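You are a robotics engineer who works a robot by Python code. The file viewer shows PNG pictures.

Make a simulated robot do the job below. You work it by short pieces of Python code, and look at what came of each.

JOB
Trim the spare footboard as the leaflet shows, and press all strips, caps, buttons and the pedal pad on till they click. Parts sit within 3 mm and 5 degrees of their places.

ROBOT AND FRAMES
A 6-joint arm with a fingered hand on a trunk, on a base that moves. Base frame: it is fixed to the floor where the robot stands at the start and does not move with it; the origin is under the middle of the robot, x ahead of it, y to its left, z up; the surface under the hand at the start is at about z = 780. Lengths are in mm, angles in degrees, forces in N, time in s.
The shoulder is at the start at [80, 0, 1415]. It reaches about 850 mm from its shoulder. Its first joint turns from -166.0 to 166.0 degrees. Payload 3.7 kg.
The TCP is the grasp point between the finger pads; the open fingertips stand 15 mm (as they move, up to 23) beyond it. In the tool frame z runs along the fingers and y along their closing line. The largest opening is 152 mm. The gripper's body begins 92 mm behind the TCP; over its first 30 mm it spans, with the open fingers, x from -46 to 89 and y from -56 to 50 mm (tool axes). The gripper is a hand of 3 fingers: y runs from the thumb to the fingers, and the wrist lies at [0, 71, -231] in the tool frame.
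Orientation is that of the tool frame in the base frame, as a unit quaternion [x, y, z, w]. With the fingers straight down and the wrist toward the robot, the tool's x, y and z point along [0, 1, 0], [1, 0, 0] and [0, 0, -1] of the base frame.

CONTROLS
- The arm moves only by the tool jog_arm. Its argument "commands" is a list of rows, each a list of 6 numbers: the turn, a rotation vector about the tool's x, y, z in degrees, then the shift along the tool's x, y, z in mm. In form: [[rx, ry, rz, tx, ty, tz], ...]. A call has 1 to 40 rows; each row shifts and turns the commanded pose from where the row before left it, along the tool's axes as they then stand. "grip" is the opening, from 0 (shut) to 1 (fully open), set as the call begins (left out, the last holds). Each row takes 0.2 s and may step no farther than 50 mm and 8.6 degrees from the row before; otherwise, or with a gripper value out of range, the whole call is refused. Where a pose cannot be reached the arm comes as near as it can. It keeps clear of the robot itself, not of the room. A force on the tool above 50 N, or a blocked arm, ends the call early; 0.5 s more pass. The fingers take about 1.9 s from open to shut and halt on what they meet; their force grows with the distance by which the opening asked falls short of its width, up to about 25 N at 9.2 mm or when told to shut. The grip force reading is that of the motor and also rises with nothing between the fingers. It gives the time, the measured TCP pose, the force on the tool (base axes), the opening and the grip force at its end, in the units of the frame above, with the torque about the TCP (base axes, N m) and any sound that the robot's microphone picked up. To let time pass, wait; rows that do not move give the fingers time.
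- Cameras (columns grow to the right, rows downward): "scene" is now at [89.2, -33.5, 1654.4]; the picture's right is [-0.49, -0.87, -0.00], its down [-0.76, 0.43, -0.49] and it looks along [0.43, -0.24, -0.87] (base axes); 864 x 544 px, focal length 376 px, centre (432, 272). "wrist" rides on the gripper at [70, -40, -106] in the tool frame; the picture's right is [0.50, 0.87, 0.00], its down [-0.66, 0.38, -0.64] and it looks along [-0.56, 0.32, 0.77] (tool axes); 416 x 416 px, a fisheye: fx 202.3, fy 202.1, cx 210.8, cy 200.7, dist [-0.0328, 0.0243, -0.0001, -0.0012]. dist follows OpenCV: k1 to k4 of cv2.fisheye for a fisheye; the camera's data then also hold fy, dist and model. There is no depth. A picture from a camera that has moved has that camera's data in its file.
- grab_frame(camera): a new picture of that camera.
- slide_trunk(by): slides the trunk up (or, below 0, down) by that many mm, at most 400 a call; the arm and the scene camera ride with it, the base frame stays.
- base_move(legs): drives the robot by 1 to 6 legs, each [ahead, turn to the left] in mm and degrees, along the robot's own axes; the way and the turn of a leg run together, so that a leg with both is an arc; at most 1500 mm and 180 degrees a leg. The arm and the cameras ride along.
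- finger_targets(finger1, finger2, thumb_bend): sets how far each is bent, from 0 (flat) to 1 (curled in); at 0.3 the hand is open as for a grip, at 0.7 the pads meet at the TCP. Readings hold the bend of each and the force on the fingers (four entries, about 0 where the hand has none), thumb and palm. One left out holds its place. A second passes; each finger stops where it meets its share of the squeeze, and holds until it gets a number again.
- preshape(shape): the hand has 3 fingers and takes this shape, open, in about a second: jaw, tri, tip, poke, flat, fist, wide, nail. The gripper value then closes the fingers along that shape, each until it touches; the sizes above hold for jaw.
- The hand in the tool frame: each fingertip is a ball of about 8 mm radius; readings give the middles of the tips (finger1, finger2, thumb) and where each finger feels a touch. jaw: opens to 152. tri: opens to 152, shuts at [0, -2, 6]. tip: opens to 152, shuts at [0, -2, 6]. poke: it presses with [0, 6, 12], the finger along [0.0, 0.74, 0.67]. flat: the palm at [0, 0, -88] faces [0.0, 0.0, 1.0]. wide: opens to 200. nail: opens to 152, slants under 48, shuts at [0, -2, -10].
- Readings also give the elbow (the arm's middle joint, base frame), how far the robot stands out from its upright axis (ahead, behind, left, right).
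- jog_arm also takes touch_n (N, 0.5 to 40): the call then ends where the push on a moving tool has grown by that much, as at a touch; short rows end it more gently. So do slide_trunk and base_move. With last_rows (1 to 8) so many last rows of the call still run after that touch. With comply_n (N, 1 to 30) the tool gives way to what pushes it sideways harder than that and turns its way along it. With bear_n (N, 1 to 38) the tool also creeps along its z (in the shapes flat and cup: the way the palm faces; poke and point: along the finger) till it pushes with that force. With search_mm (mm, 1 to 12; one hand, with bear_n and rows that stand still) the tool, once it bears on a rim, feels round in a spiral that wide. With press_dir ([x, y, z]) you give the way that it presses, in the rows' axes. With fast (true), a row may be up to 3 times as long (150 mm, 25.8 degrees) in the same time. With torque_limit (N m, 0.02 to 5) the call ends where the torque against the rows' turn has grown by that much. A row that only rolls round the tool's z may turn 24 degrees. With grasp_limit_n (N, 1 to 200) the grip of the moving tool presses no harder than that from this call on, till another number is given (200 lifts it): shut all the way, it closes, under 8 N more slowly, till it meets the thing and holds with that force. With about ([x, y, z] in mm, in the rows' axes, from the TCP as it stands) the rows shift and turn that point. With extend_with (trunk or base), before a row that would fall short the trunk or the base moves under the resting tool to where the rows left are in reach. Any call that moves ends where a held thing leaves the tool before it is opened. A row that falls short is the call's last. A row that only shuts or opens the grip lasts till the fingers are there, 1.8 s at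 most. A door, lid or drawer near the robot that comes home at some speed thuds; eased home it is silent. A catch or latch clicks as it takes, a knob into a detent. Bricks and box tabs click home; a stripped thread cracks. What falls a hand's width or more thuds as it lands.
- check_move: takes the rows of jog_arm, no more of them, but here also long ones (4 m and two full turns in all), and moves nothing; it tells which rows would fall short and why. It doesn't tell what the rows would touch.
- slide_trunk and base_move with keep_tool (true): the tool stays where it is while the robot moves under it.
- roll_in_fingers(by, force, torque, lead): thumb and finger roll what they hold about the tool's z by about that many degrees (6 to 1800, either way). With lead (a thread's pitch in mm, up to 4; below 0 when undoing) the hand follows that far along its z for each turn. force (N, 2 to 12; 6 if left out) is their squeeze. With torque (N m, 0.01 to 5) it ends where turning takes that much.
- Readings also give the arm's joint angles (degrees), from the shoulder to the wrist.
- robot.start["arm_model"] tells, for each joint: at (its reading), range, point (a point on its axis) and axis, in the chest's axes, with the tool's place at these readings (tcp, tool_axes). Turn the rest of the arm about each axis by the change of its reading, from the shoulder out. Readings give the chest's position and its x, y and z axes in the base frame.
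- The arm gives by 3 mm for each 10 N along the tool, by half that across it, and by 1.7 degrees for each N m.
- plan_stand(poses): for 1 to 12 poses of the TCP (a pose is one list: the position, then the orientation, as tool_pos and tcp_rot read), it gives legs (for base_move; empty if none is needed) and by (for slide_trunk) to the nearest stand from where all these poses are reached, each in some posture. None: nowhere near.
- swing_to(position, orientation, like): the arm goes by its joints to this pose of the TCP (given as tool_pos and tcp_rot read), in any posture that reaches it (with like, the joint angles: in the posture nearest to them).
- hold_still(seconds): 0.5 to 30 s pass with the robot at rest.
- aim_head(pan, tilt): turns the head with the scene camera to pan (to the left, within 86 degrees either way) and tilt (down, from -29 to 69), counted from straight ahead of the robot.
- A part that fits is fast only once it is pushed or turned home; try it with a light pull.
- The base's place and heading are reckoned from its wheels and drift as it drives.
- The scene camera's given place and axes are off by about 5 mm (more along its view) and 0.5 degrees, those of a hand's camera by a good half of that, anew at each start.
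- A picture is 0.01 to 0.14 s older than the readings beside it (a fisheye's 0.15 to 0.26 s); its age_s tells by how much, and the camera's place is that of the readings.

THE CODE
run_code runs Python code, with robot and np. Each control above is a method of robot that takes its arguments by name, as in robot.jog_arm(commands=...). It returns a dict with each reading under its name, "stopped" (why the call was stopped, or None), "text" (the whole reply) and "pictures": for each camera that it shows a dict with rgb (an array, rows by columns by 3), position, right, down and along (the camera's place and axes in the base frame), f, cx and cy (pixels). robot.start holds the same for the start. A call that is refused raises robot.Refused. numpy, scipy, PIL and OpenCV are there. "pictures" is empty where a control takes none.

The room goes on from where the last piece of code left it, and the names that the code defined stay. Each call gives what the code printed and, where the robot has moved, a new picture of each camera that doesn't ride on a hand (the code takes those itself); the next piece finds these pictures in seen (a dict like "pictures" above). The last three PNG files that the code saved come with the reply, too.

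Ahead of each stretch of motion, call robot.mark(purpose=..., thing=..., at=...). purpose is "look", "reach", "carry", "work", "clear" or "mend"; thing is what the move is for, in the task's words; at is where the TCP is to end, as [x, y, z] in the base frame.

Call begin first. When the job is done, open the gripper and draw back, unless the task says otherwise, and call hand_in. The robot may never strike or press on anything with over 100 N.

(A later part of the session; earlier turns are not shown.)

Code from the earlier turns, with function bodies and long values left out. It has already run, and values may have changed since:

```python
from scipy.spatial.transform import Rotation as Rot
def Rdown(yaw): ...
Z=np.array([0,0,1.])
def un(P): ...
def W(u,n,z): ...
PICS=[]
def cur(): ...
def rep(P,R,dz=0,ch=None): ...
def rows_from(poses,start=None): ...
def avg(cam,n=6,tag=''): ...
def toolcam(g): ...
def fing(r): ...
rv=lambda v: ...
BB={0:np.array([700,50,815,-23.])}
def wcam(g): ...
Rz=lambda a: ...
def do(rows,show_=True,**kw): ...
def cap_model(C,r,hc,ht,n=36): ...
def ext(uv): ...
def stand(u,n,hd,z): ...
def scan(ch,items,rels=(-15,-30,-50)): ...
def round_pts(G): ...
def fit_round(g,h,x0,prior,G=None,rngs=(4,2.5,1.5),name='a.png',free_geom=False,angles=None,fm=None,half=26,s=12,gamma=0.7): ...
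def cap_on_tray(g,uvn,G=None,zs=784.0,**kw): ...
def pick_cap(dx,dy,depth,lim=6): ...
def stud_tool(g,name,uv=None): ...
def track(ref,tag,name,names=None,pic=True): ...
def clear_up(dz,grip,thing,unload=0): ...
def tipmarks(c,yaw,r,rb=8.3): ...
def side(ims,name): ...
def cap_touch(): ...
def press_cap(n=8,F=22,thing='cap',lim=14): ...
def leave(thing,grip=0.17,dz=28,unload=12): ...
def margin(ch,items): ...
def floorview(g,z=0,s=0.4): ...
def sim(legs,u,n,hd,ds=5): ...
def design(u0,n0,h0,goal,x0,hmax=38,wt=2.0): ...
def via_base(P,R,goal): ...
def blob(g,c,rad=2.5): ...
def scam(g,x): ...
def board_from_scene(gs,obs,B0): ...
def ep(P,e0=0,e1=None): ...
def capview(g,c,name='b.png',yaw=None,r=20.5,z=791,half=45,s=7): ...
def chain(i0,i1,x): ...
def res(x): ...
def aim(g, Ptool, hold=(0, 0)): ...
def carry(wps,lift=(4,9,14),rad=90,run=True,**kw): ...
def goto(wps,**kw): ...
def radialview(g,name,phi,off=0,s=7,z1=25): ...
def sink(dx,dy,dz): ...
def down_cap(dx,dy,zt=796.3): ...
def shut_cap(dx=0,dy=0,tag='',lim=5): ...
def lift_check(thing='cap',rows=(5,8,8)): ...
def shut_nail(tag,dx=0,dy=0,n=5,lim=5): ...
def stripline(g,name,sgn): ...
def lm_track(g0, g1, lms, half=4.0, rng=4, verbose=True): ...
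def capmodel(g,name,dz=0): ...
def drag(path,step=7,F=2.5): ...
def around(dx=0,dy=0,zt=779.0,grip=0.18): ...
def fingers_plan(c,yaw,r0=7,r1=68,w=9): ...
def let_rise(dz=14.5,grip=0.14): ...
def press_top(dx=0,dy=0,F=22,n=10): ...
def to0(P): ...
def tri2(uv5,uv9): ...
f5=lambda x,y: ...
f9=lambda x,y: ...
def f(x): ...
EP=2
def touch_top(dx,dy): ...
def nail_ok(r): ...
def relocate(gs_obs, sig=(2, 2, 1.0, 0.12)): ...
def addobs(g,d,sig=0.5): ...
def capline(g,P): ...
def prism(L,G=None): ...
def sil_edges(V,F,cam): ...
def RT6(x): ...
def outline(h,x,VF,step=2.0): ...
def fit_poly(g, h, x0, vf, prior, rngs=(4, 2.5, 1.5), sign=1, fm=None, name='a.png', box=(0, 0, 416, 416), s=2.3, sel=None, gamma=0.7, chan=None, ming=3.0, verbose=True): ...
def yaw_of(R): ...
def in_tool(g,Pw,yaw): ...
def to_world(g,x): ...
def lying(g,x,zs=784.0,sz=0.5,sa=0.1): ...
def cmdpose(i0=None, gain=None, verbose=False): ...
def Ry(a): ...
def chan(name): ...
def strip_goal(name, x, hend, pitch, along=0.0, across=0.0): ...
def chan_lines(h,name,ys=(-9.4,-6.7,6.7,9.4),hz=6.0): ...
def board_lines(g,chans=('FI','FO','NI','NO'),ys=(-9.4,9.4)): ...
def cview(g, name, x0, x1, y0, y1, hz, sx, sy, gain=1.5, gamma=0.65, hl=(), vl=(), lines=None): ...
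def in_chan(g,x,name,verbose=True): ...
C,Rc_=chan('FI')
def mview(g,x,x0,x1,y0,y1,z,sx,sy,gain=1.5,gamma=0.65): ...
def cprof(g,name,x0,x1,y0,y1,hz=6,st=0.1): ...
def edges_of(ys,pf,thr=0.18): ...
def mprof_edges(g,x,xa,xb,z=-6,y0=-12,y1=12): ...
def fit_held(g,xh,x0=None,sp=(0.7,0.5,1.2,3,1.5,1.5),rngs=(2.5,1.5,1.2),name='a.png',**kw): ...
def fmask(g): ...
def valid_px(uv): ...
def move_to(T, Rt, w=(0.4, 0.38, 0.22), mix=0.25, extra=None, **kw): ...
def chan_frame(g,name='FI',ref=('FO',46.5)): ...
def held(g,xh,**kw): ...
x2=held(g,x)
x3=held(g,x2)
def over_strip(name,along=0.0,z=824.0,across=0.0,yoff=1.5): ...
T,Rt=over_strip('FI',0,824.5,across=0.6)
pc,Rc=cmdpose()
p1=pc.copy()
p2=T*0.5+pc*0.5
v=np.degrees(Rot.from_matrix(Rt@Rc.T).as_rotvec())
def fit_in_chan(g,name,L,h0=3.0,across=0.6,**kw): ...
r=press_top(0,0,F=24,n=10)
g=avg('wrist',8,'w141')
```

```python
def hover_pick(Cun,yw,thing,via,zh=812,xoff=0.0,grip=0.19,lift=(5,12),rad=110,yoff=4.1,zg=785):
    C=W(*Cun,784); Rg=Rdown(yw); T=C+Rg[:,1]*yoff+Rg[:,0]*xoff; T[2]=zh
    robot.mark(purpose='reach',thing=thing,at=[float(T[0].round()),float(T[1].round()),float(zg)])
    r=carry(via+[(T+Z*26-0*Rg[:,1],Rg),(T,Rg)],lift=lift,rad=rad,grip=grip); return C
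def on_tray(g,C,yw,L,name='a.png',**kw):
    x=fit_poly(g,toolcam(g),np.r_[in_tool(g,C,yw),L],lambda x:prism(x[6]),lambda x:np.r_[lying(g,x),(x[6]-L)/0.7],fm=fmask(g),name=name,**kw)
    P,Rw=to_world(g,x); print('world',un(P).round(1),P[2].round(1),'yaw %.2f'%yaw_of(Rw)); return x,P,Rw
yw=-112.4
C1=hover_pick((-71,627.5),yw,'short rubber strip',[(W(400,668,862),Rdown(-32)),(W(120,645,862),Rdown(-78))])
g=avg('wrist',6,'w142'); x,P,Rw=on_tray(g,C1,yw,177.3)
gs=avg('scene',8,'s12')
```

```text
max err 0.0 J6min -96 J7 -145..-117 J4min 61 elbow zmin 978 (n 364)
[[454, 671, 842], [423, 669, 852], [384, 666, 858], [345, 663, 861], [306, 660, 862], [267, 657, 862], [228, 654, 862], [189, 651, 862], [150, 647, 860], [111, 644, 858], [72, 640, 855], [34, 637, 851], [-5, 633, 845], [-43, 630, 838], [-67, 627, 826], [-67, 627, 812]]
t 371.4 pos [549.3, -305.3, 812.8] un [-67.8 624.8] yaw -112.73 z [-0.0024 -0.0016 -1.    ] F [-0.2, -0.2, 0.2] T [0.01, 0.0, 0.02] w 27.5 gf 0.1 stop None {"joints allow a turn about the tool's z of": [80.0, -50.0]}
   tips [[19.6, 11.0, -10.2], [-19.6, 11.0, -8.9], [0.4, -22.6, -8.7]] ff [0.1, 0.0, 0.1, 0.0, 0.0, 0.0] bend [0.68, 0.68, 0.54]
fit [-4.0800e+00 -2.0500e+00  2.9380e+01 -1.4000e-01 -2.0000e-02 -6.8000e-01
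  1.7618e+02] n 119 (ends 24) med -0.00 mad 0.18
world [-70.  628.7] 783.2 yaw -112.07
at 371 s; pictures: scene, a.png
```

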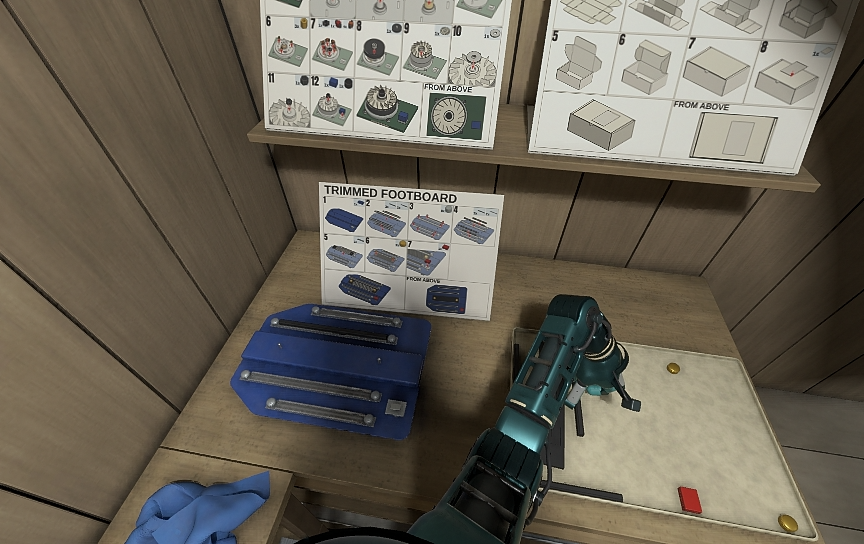

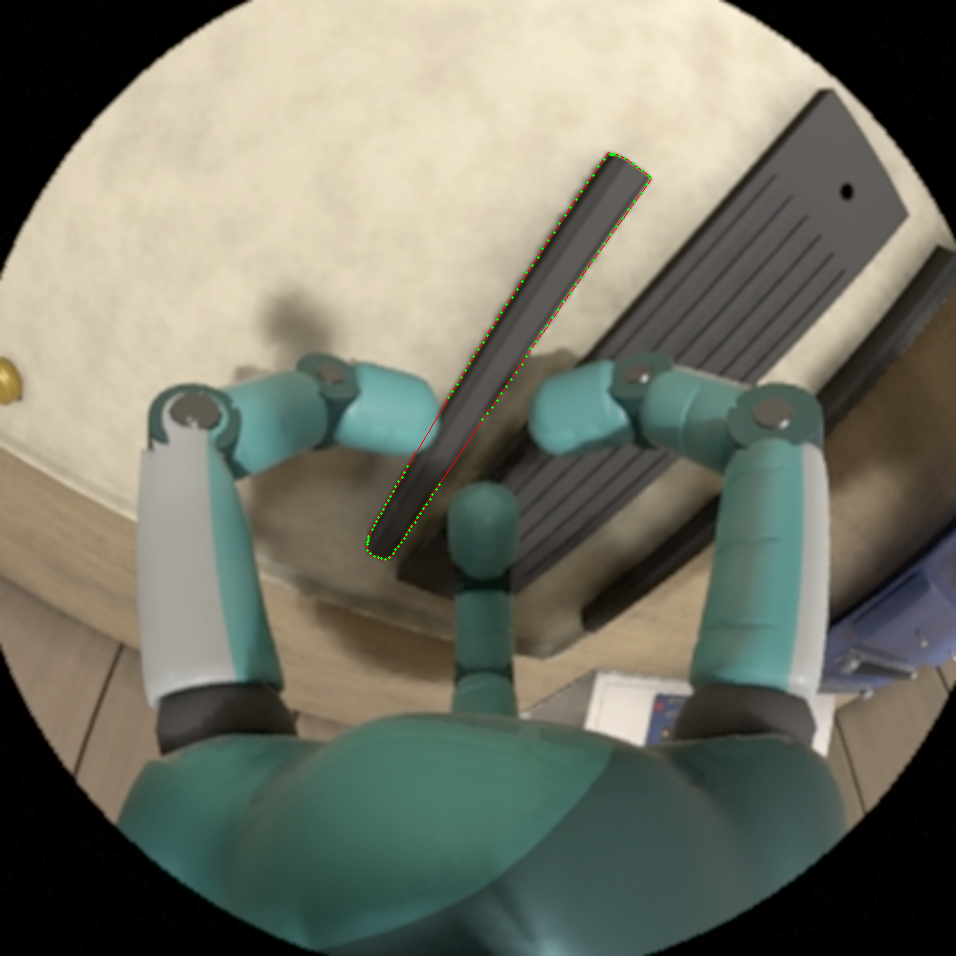

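```python
def down_grasp(P,Rw,zg=785.3,xoff=0,yoff=4.1,**kw):
    Rg=Rdown(yaw_of(Rw)); T=P+Rg[:,1]*yoff+Rg[:,0]*xoff; T[2]=zg
    pc,Rc=cmdpose(); p,R=cur(); pc=pc+0.25*(p-pc); v=np.degrees(Rot.from_matrix(Rg@Rc.T).as_rotvec()); d=T-pc
    poses=[(pc+np.r_[d[:2]*a,d[2]*b],rv(a*v)@Rc) for a,b in ((0.6,0.33),(0.95,0.76),(1,1))]
    r=do(rows_from(poses,start=(pc,Rc)),**kw); fing(r); return r
r=down_grasp(P,Rw,zg=785.4,xoff=3,yoff=3.7)
ok=abs(r['tool_pos'][2]-785.4)<1.6 and abs(r['wrist_force'][2])<3
if ok:
    r=do([[0]*6],grip=0,grasp_limit_n=7); fing(r)
g=avg('wrist',6,'w143')
x=fit_poly(g,toolcam(g),np.r_[in_tool(g,P,yaw_of(Rw)),176.5],lambda x:prism(x[6]),lambda x:np.r_[(lying(g,x)*[0.5,0.02,0.2]),(x[6]-176.8)/0.5],fm=fmask(g))
```

```text
t 372.5 pos [550.9, -305.2, 787.1] un [-67.1 626.2] yaw -112.15 z [ 0.0012 -0.0043 -1.    ] F [-0.4, 0.4, 1.9] T [-0.02, -0.07, 0.02] w 27.6 gf 0.0 stop None {'touch': [None, [-29.7, 21.5, -5.8], None], "joints allow a turn about the tool's z of": [70.0, -50.0]}
   tips [[19.6, 11.0, -10.2], [-19.1, 10.8, -9.7], [0.4, -22.6, -8.7]] ff [0.0, 2.2, 0.0, 0.0, 0.0, 0.0] bend [0.68, 0.68, 0.54]
fit [-3.4800e+00 -2.8200e+00  2.7600e+00 -6.0000e-02 -1.0000e-02 -9.0000e-02
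  1.7673e+02] n 121 (ends 24) med -0.02 mad 0.19
at 372 s; pictures: scene, a.png
```

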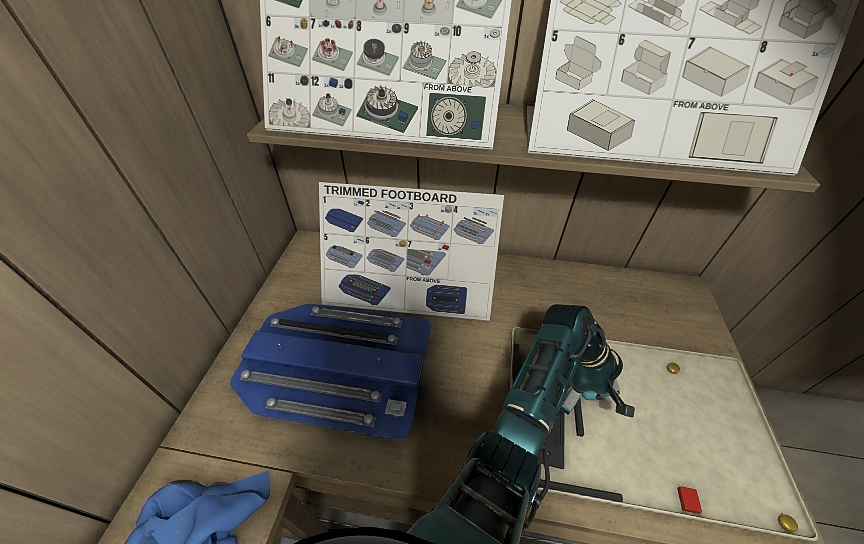

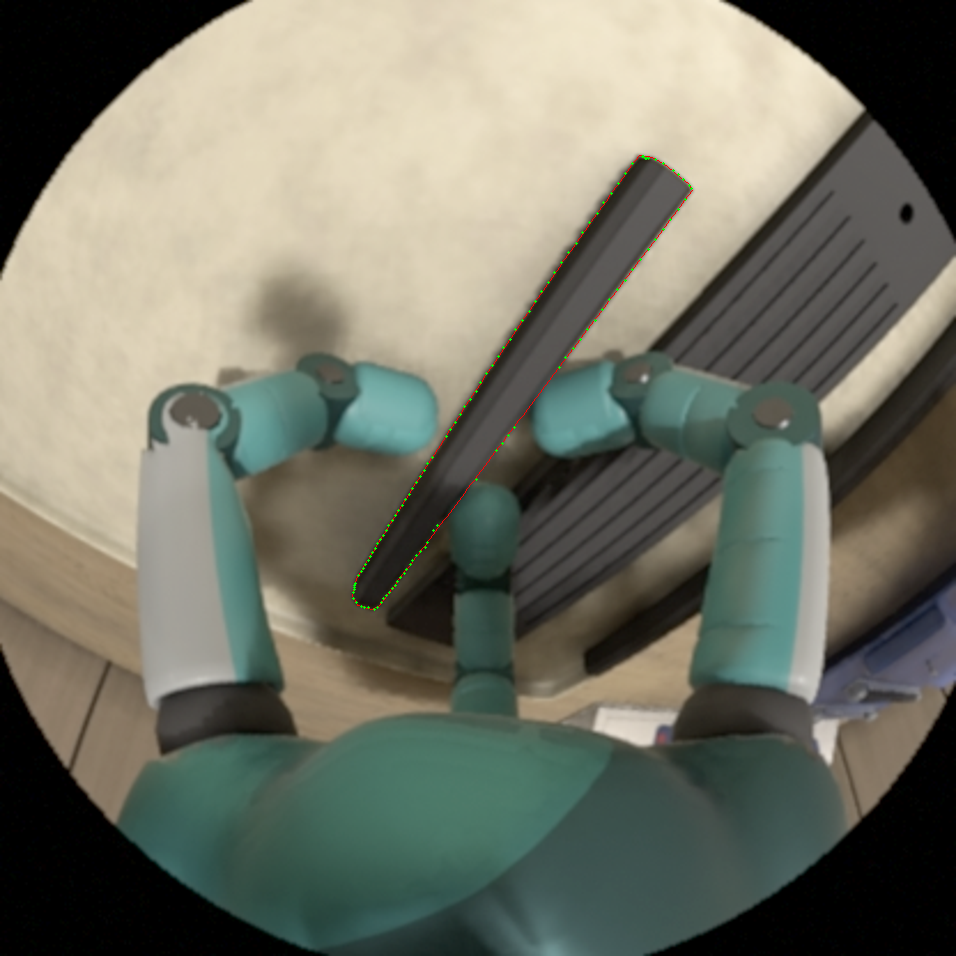

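```python
r=do([[0,0,0,0,-0.8,0]],grip=0,grasp_limit_n=7); fing(r)
g=avg('wrist',6,'w144')
x=fit_poly(g,toolcam(g),np.r_[in_tool(g,P,yaw_of(Rw)),176.7],lambda x:prism(x[6]),lambda x:np.r_[(lying(g,x)*[0.5,0.02,0.2]),(x[6]-176.8)/0.5],fm=fmask(g))
mview(g,x,-100,100,-14,14,-6,6.5,14,gain=1.3).save('b.png')
```

```text
t 373.6 pos [551.6, -305.4, 788.2] un [-67.  626.9] yaw -112.15 z [ 0.0055 -0.0031 -1.    ] F [2.1, 0.3, 3.5] T [-0.02, -0.07, -0.03] w 17.4 gf 1.4 stop None {'touch': [None, [-32.0, 22.0, -6.2], [0.1, -11.6, -7.3]], "joints allow a turn about the tool's z of": [60.0, -50.0]}
   tips [[15.6, 8.8, -8.7], [-13.1, 8.0, -9.2], [0.1, -19.2, -8.7]] ff [0.0, 4.2, 0.0, 0.0, 1.1, 0.1] bend [0.71, 0.72, 0.57]
fit [-2.5900e+00 -4.7000e+00  3.1000e+00  2.0000e-02  3.0000e-02  1.2000e-01
  1.7682e+02] n 109 (ends 24) med -0.01 mad 0.18
at 374 s; pictures: scene, a.png, b.png
```

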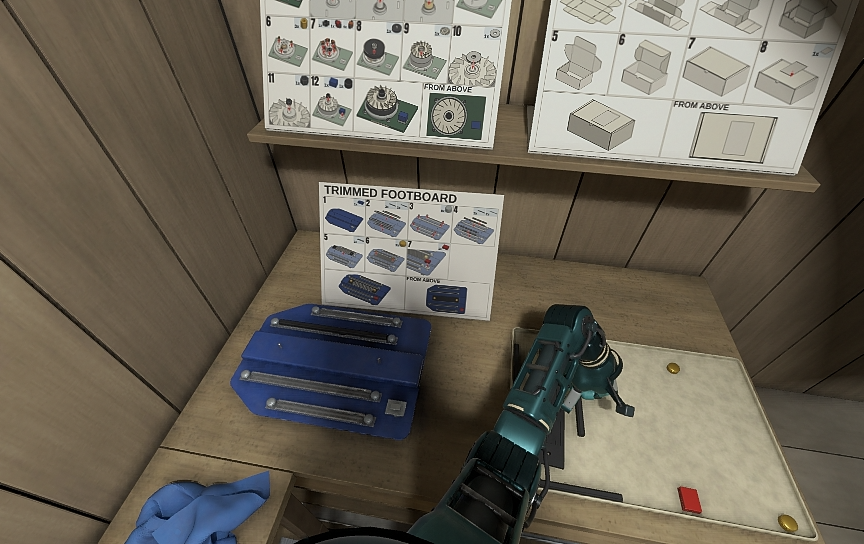

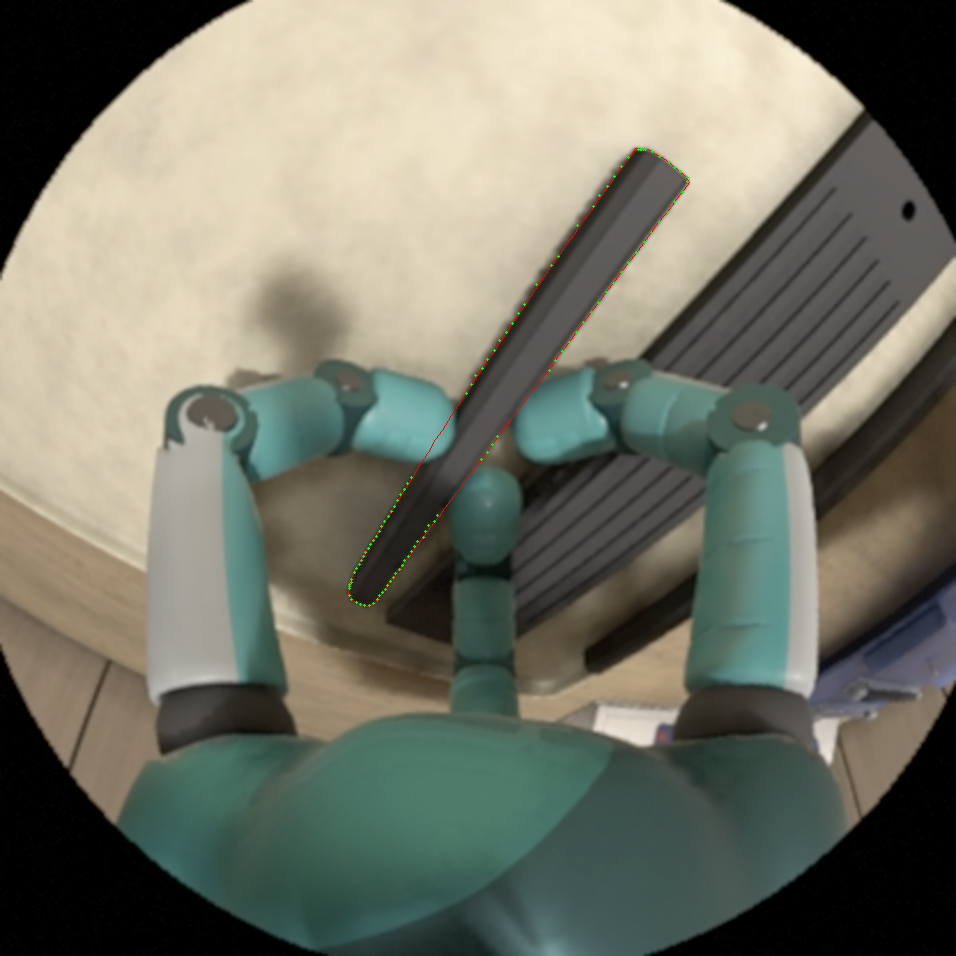

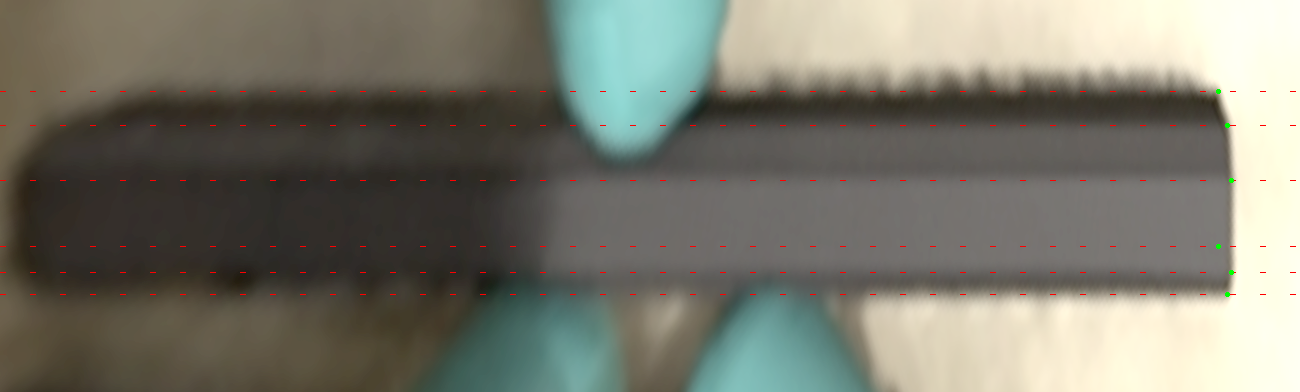

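```python
robot.mark(purpose='mend',thing='short rubber strip',at=[547,-315,785])
print(cmdpose()[0],cur()[0])
r=do([[0,0,0,0,-3.5,0],[0,0,0,0,-4.5,0.2],[0,0,0,0,-2,0.2]],grip=0.14); fing(r)
g=avg('wrist',6,'w145'); P2=P+Rw[:,1]*(-9.5)
x=fit_poly(g,toolcam(g),np.r_[in_tool(g,P2,yaw_of(Rw)),176.7],lambda x:prism(x[6]),lambda x:np.r_[(lying(g,x)*[0.5,0.02,0.2]),(x[6]-176.8)/0.5],fm=fmask(g),rngs=(6,4,2.5,1.5))
mview(g,x,-100,100,-14,14,-6,6.5,14,gain=1.3).save('b.png')
```

```text
[ 550.91515513 -305.19498827  785.34938968] [ 551.6 -305.4  788.2]
t 374.7 pos [548.7, -315.0, 787.1] un [-77. 628.] yaw -112.15 z [-4.e-04 -2.e-03 -1.e+00] F [0.2, -0.1, -0.5] T [0.01, 0.03, -0.03] w 20.0 gf 0.0 stop None {"joints allow a turn about the tool's z of": [60.0, -50.0]}
   tips [[17.4, 10.5, -10.5], [-13.9, 7.9, -8.9], [0.8, -20.4, -9.2]] ff [0.1, 0.0, 0.1, 0.0, 0.0, 0.0] bend [0.7, 0.71, 0.56]
fit [ -1.86  -4.02   3.25  -0.28  -1.21   3.93 176.9 ] n 103 (ends 24) med 0.06 mad 0.21
at 375 s; pictures: scene, a.png, b.png
```

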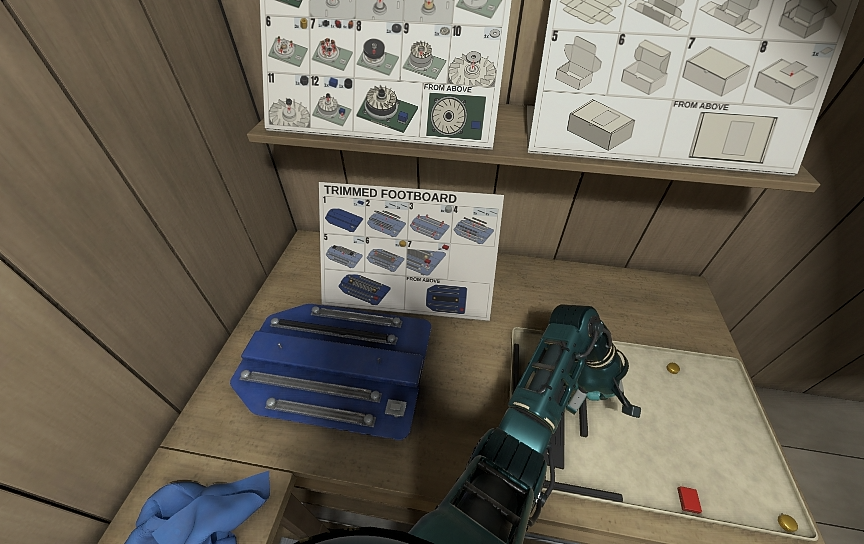

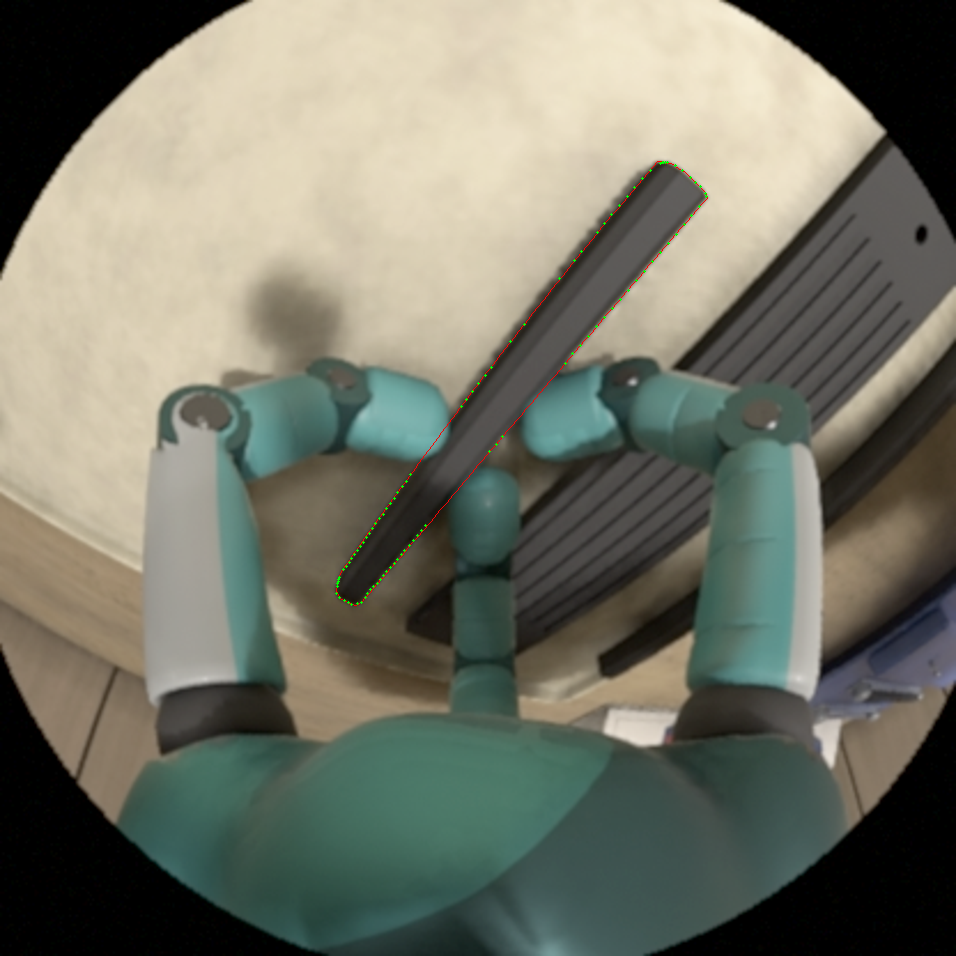

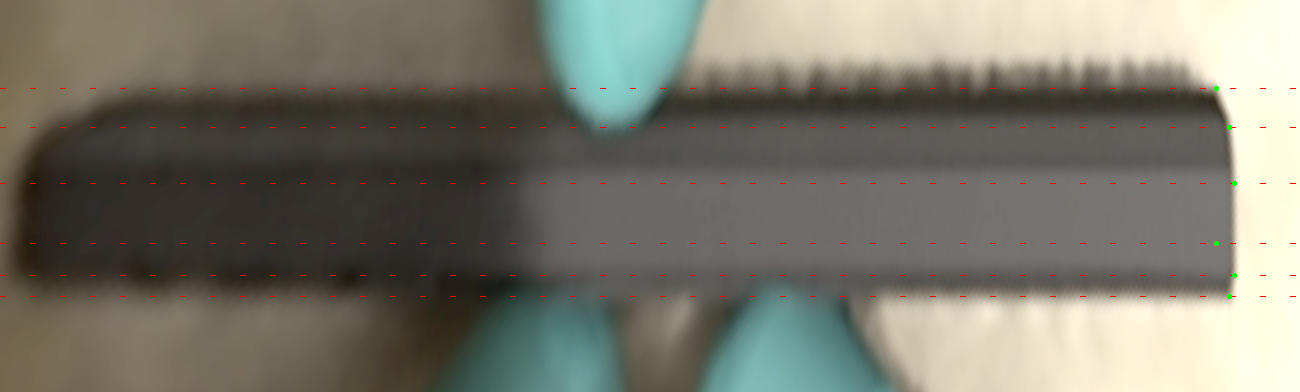

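```python
robot.mark(purpose='reach',thing='short rubber strip',at=[548,-315,785])
r=do([[0,0,1.6,0,0.4,1.2],[0,0,1.4,0,0.2,1.1]],grip=0.17); fing(r)
g=avg('wrist',6,'w146'); P2,Rw2=to_world(PICS[-2],x)
x=fit_poly(g,toolcam(g),np.r_[in_tool(g,P2,yaw_of(Rw2)),176.7],lambda x:prism(x[6]),lambda x:np.r_[(lying(g,x)*[0.5,0.02,0.2]),(x[6]-176.8)/0.5],fm=fmask(g),rngs=(4,2.5,1.5),name=None)
if r['tool_pos'][2]<786 and not any(r.get('touch',[None])):
    r=do([[0]*6]*3,grip=0,grasp_limit_n=7); fing(r)
    g=avg('wrist',6,'w147')
    x=fit_poly(g,toolcam(g),x,lambda x:prism(x[6]),lambda x:np.r_[(lying(g,x)*[0.5,0.02,0.2]),(x[6]-176.8)/0.5],fm=fmask(g),rngs=(4,2.5,1.5))
mview(g,x,-100,100,-14,14,-6,6.5,14,gain=1.3).save('b.png')
```

```text
t 375.5 pos [548.4, -314.4, 784.9] un [-76.6 627.5] yaw -115.07 z [-9.0e-04 -3.9e-03 -1.0e+00] F [0.1, 0.3, -0.1] T [-0.01, 0.0, -0.01] w 25.2 gf 0.0 stop None {"joints allow a turn about the tool's z of": [60.0, -50.0]}
   tips [[19.4, 11.3, -10.4], [-17.8, 11.5, -9.2], [0.2, -21.1, -9.8]] ff [0.0, 0.1, 0.0, 0.0, 0.0, 0.0] bend [0.69, 0.69, 0.55]
fit [-2.5500e+00 -4.6300e+00 -4.8000e-01 -8.0000e-02 -1.7000e-01  8.2000e-01
  1.7677e+02] n 118 (ends 24) med -0.02 mad 0.18
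t 376.8 pos [548.4, -314.2, 784.8] un [-76.4 627.4] yaw -115.07 z [-9.0e-04 -3.9e-03 -1.0e+00] F [-0.2, -0.2, 0.8] T [-0.03, 0.01, -0.02] w 14.5 gf 6.5 stop None {'mean force': [0.29, -0.27, 0.11], 'touch': [[9.2, -1.2, -5.7], [-8.6, -1.1, -7.1], [-0.7, -12.3, -9.5]], "joints allow a turn about the tool's z of": [60.0, -50.0]}
   tips [[9.3, 6.3, -9.7], [-10.9, 5.1, -10.6], [0.4, -18.4, -10.4]] ff [4.5, 4.4, 0.0, 0.0, 8.8, 0.0] bend [0.73, 0.73, 0.57]
fit [-2.4700e+00 -6.3300e+00 -1.2600e+00  8.0000e-02  1.6000e-01 -6.8000e-01
  1.7679e+02] n 111 (ends 24) med -0.18 mad 0.21
at 377 s; pictures: scene, a.png, b.png
```

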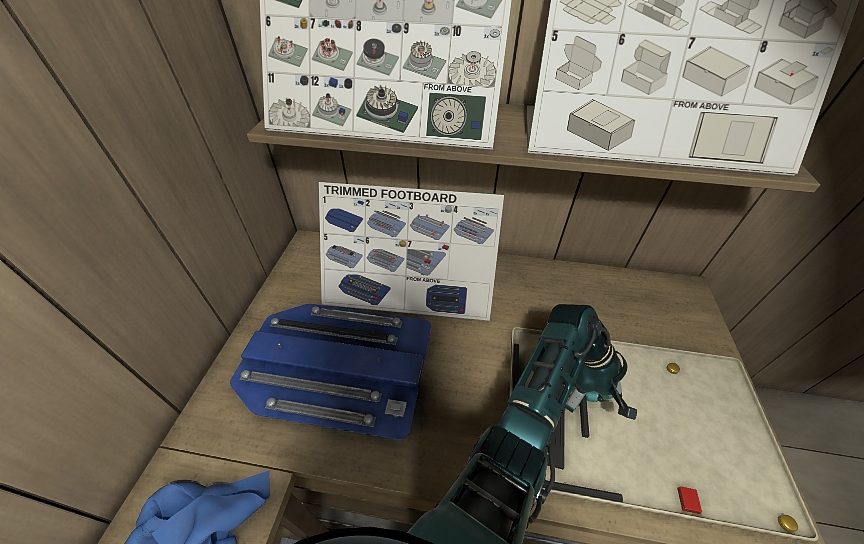

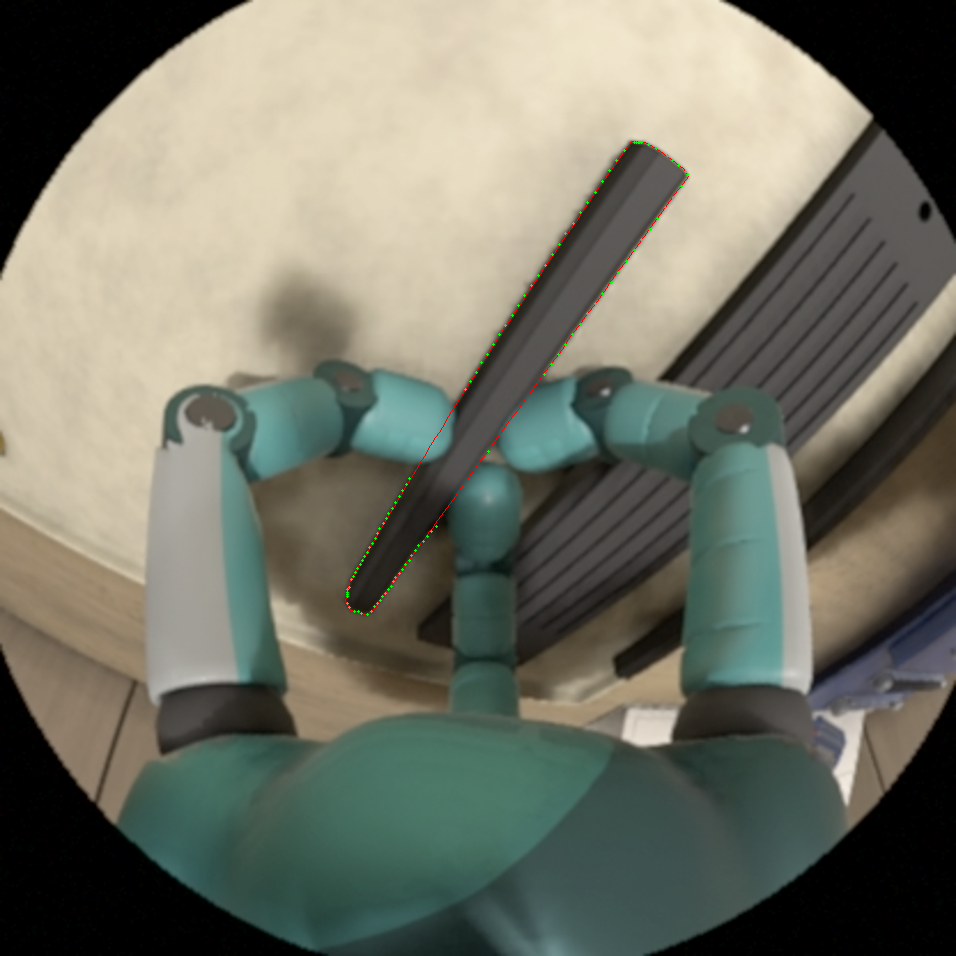

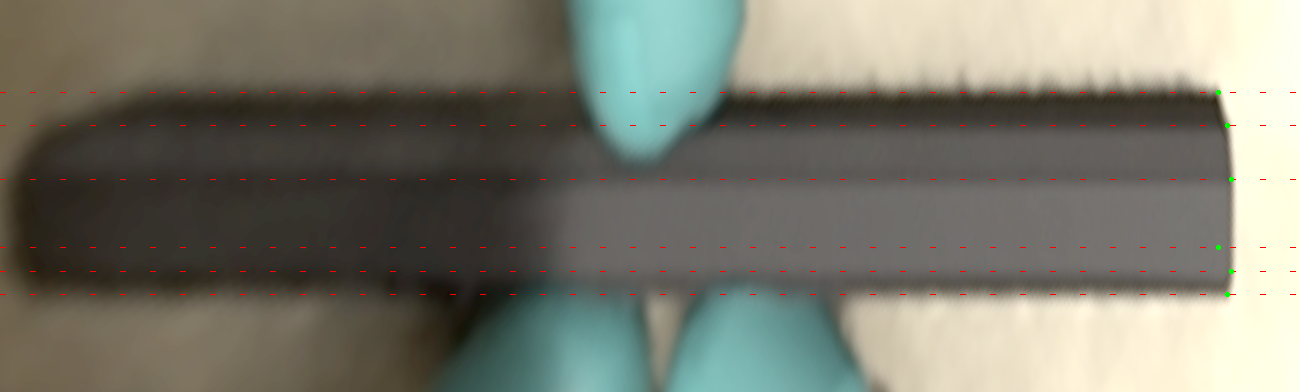

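```python
xh=x.copy(); T,Rt=strip_goal('NO',xh,12.5,2.0); print(un(T),T[2],rep(T,Rt))
robot.mark(purpose='carry',thing='short rubber strip',at=[float(v) for v in strip_goal('NO',xh,4,0)[0].round(0)])
r=carry([(W(-45,622,850),Rdown(-110)),(W(190,575,868),Rdown(-62)),(W(un(T)[0]-18,un(T)[1]+6,864),Rz(-2)@Rt),(T,Rt)],lift=(5,9,13),rad=70)
g=avg('wrist',10,'w148'); C,Rc_=chan('NO')
x=fit_held(g,xh,chan=(0.2,0.2,0.9),fm=fmask(g),rngs=(3,2,1.3)); in_chan(g,x,'NO'); print('cam',(Rc_.T@(wcam(g)['position']-C)).round(1))
for xa,xb in ((15,45),(50,85),(-80,-40)): print(xa,edges_of(*cprof(g,'NO',xa,xb,-16,16)))
cview(g,'NO',-120,130,-20,20,6,5.2,16,vl=(88,-88),hl=(-9.5,-6.6,6.6,9.5),gain=1.6).save('b.png')
```

```text
[427.71509512 483.51691523] 821.8344317365454 [-6, 10, 114, -26, -92, -142] e0.0 elb [248, 249] z935
max err 0.0 J6min -103 J7 -147..-113 J4min 68 elbow zmin 936 (n 249)
[[-64, 625, 827], [-37, 620, 845], [0, 613, 853], [37, 606, 856], [73, 598, 859], [109, 591, 862], [145, 584, 864], [183, 574, 866], [221, 562, 867], [259, 548, 867], [296, 534, 866], [333, 519, 865], [370, 505, 864], [406, 491, 855], [422, 485, 835], [428, 484, 822]]
t 381.1 pos [610.9, 204.3, 822.4] un [425.7 483.5] yaw -22.84 z [ 0.0106  0.0382 -0.9992] F [-0.2, -0.8, 0.0] T [0.01, -0.03, -0.01] w 14.1 gf 7.3 stop None {'touch': [[9.0, -1.2, -7.7], [-9.3, -1.7, -7.0], [0.3, -13.0, -9.6]], "joints allow a turn about the tool's z of": [40.0, -30.0]}
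   tips [[9.3, 6.3, -9.7], [-10.9, 5.1, -10.6], [0.4, -18.4, -10.4]] ff [4.4, 4.8, 0.0, 0.0, 9.2, 0.0] bend [0.73, 0.74, 0.57]
fit [-2.7300e+00 -7.3400e+00 -1.9000e+00  3.9200e+00 -2.0000e-02 -3.2000e-01
  1.7679e+02] n 114 (ends 24) med -0.18 mad 0.21
right end (along, across, height) [ 1.82  0.22 13.57] left end [ 1.97 -1.   20.62] roll,pitch,yaw [ 3.71 -2.29  0.4 ]
cam [  77.6  -31.7 -117.6]
15 [(-12.9, -3), (-9.2, 15), (-6.7, -4), (-3.8, -7), (0.6, 3), (3.7, -7), (12.1, -5), (13.8, 13)]
50 [(-9.0, 19), (-6.6, -6), (-3.9, -10), (-0.8, -4), (0.3, 4), (3.6, -7), (13.4, 6)]
-80 [(-7.9, 23), (-3.4, -23), (5.3, 6), (12.6, -5), (14.6, 18)]
at 381 s; pictures: scene, a.png, b.png
```

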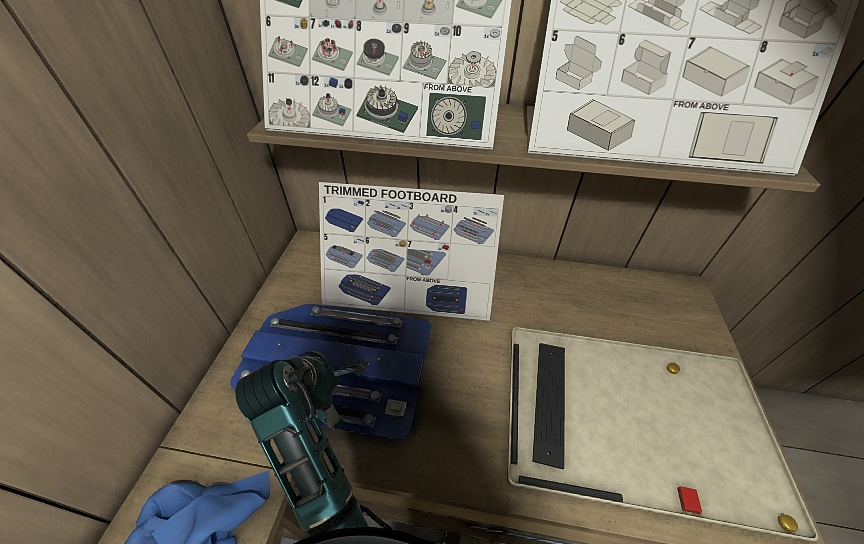

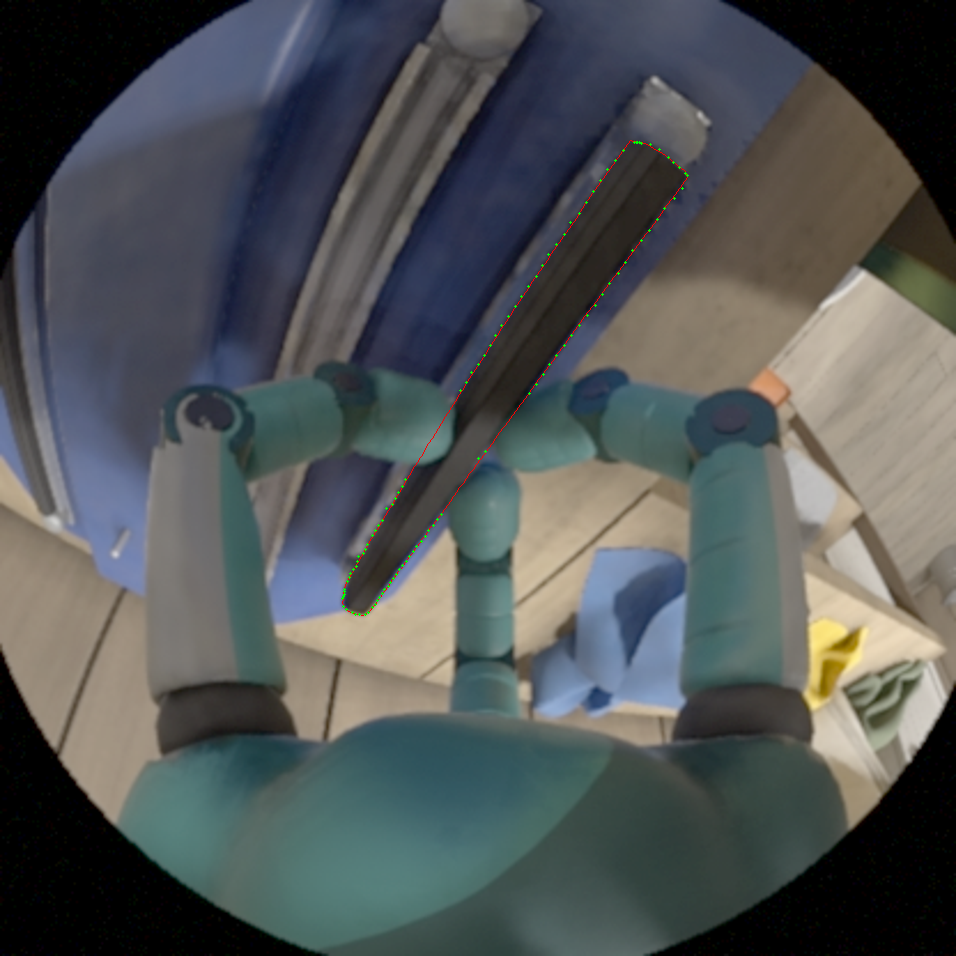

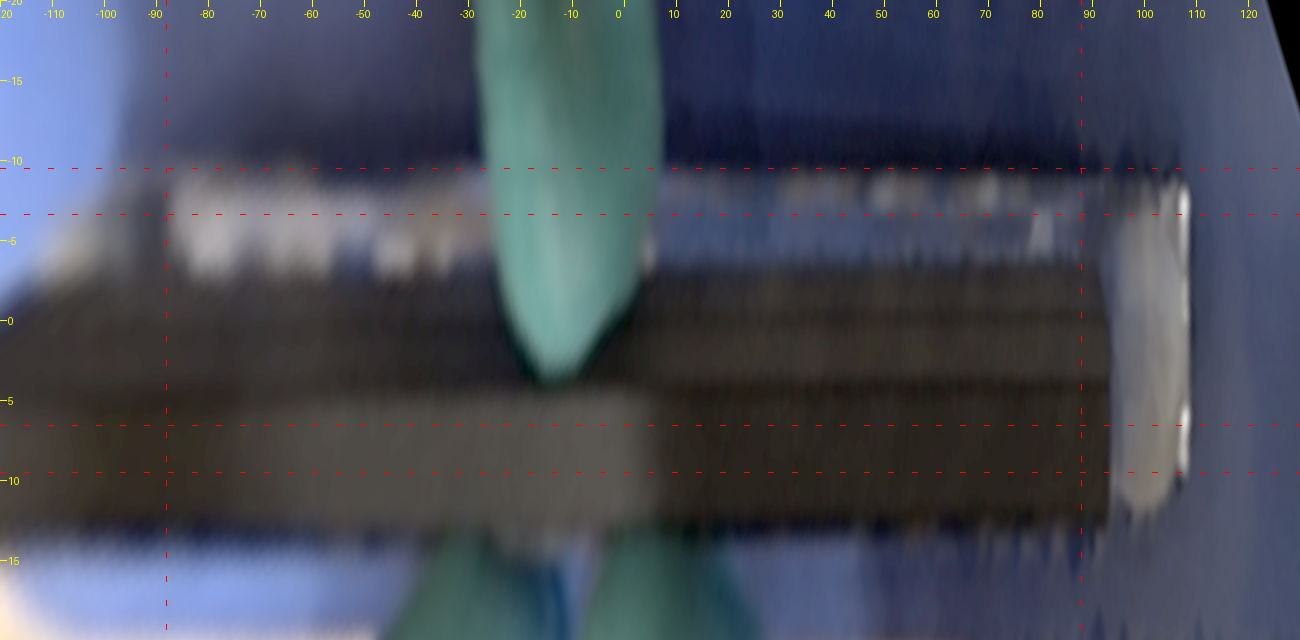

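```python
def strip_goal(name,x,hend,pitch,along=0.0,across=0.0,roll=0.0,yaw=0.0):
    C,Rc_=chan(name); L=x[6]; Rs=Rc_@rv(np.array([0,0,yaw]))@Ry(-pitch)@rv(np.array([roll,0,0.])); E=C+Rc_[:,0]*(L/2+along)+Rc_[:,1]*across+Z*hend; Ps=E-Rs[:,0]*L/2
    Rm,t=RT6(x); Rt=Rs@Rm.T; return Ps-Rt@t,Rt
print(cmdpose()[0],cur()[0]); print(edges_of(*cprof(g,'NI',60,120,-16,16)),edges_of(*cprof(g,'NI',0,40,-16,16)))
xh=x.copy(); T,Rt=strip_goal('NO',xh,4.0,2.0,along=1.0,across=2.3,roll=2.0,yaw=-0.05); print(un(T),T[2])
r=move_to(T,Rt); fing(r)
def look_chan(name,xh,tag,L2=88,segs=((15,45),(50,85),(-80,-40))):
    g=avg('wrist',10,tag); C,Rc_=chan(name); x=held(g,xh); in_chan(g,x,name); print('cam',(Rc_.T@(wcam(g)['position']-C)).round(1))
    for xa,xb in segs: print(xa,edges_of(*cprof(g,name,xa,xb,-16,16)))
    cview(g,name,-L2-28,L2+28,-18,18,6,1300/(2*L2+56),16,vl=(L2,-L2),gain=2.2).save('b.png'); return g,x
g,x=look_chan('NO',xh,'w149')
```

```text
[611.55133332 205.76423419 821.95885675] [610.9 204.3 822.4]
[(-7.8, 43), (-4.6, -21), (-0.6, 10), (4.3, -12), (8.1, 24), (11.5, -38)] [(-8.0, 10), (-3.9, -4), (3.4, -4)]
[426.38250714 480.09530419] 812.9318775595899
step [-1.76  0.24 -0.39  0.81  3.29  9.16]
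t 382.2 pos [609.6, 205.9, 813.4] un [426.6 481.7] yaw -22.56 z [-0.0117  0.0427 -0.999 ] F [1.3, -0.3, -0.7] T [-0.02, 0.05, 0.03] w 14.1 gf 7.2 stop None {'touch': [[9.3, -1.1, -8.0], [-9.0, -1.0, -6.8], [0.7, -13.5, -8.7]], "joints allow a turn about the tool's z of": [40.0, -30.0]}
   tips [[9.3, 6.3, -9.7], [-10.9, 5.1, -10.6], [0.4, -18.4, -10.4]] ff [3.4, 5.5, 0.0, 0.0, 9.6, 0.1] bend [0.74, 0.74, 0.57]
fit [ -2.65  -7.26  -1.52   4.37   0.7   -0.53 176.79] n 63 (ends 19) med -0.03 mad 0.19
right end (along, across, height) [1.16 1.88 5.5 ] left end [1.2  2.26 9.55] roll,pitch,yaw [ 2.79 -1.31 -0.12]
cam [  76.1  -32.2 -108. ]
15 [(-10.8, 12), (-9.3, 6), (-7.7, -4), (-3.8, -6), (-2.5, 3), (0.1, 3), (2.9, -5), (4.3, 3), (10.9, -5), (12.3, 9)]
50 [(-10.7, 14), (-9.3, 7), (-7.1, -7), (-4.3, -7), (-3.1, 4), (-0.4, 4), (2.7, -7), (3.9, 3), (10.2, -3), (11.9, 4)]
-80 [(-9.6, 12), (-2.9, -15), (11.4, -4), (13.6, 18)]
at 382 s; pictures: scene, b.png
```

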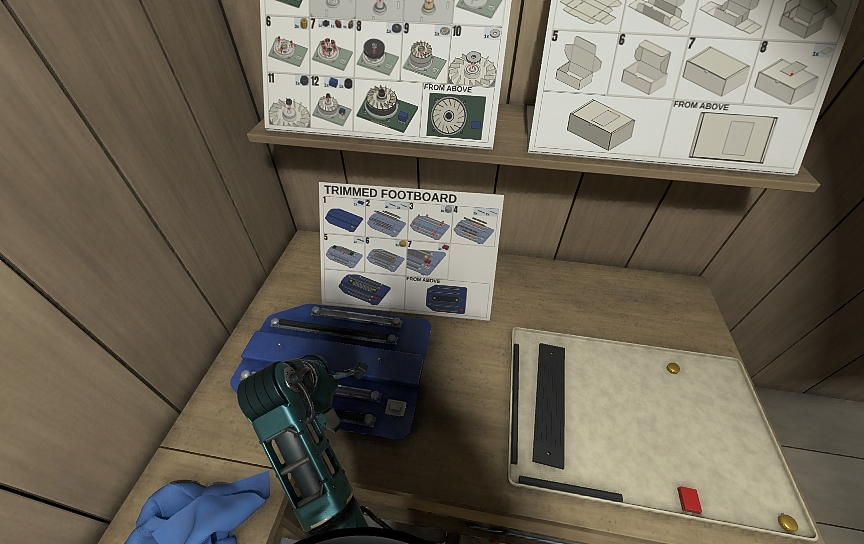

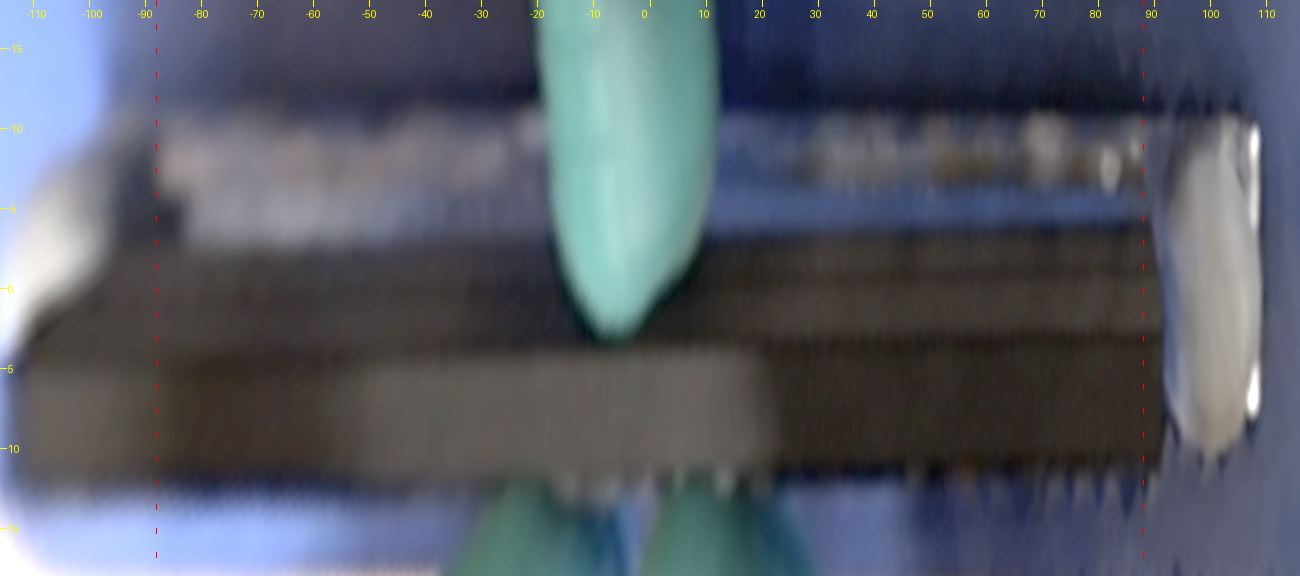

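```python
print(cmdpose()[0],cur()[0], cur()[1].T@(cmdpose()[0]-cur()[0]))
r=do([[0,0,0,-0.2,-0.9,0.3],[0,0.2,0,0,-0.7,0.9],[0,0.3,0,0,-0.1,0.6]]); fing(r)
g,x=look_chan('NO',x,'w150')
```

```text
[608.53271372 206.47771396 812.94726756] [609.6 205.9 813.4] [-0.10698616  1.19451937  0.48938485]
t 383.3 pos [610.6, 208.1, 812.3] un [429.  481.7] yaw -22.57 z [-0.0133  0.0344 -0.9993] F [-0.6, 0.4, -0.6] T [0.02, -0.02, -0.04] w 14.2 gf 7.6 stop None {'touch': [[9.0, -0.9, -7.4], [-8.5, -1.5, -6.8], [0.1, -12.8, -9.7]], "joints allow a turn about the tool's z of": [40.0, -30.0]}
   tips [[9.3, 6.3, -9.7], [-10.9, 5.1, -10.6], [0.4, -18.4, -10.4]] ff [4.8, 4.4, 0.0, 0.1, 9.3, 0.1] bend [0.74, 0.74, 0.57]
fit [-2.6200e+00 -7.2000e+00 -1.7000e+00  3.8100e+00  1.4000e-01 -3.6000e-01
  1.7679e+02] n 63 (ends 20) med -0.00 mad 0.19
right end (along, across, height) [-1.85  1.84  3.99] left end [-1.79  1.82  8.21] roll,pitch,yaw [ 2.32 -1.37  0.01]
cam [  72.2  -32.4 -107.1]
15 [(-10.4, 20), (-7.9, -10), (-4.5, -8), (2.2, -6), (9.9, -4), (11.5, 9)]
50 [(-10.3, 20), (-7.7, -9), (-4.8, -8), (-3.4, 4), (-1.0, 4), (2.0, -8)]
-80 [(-9.3, 10), (-4.1, -8), (4.1, 4), (10.3, -4), (12.5, 17)]
at 383 s; pictures: scene, b.png
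```

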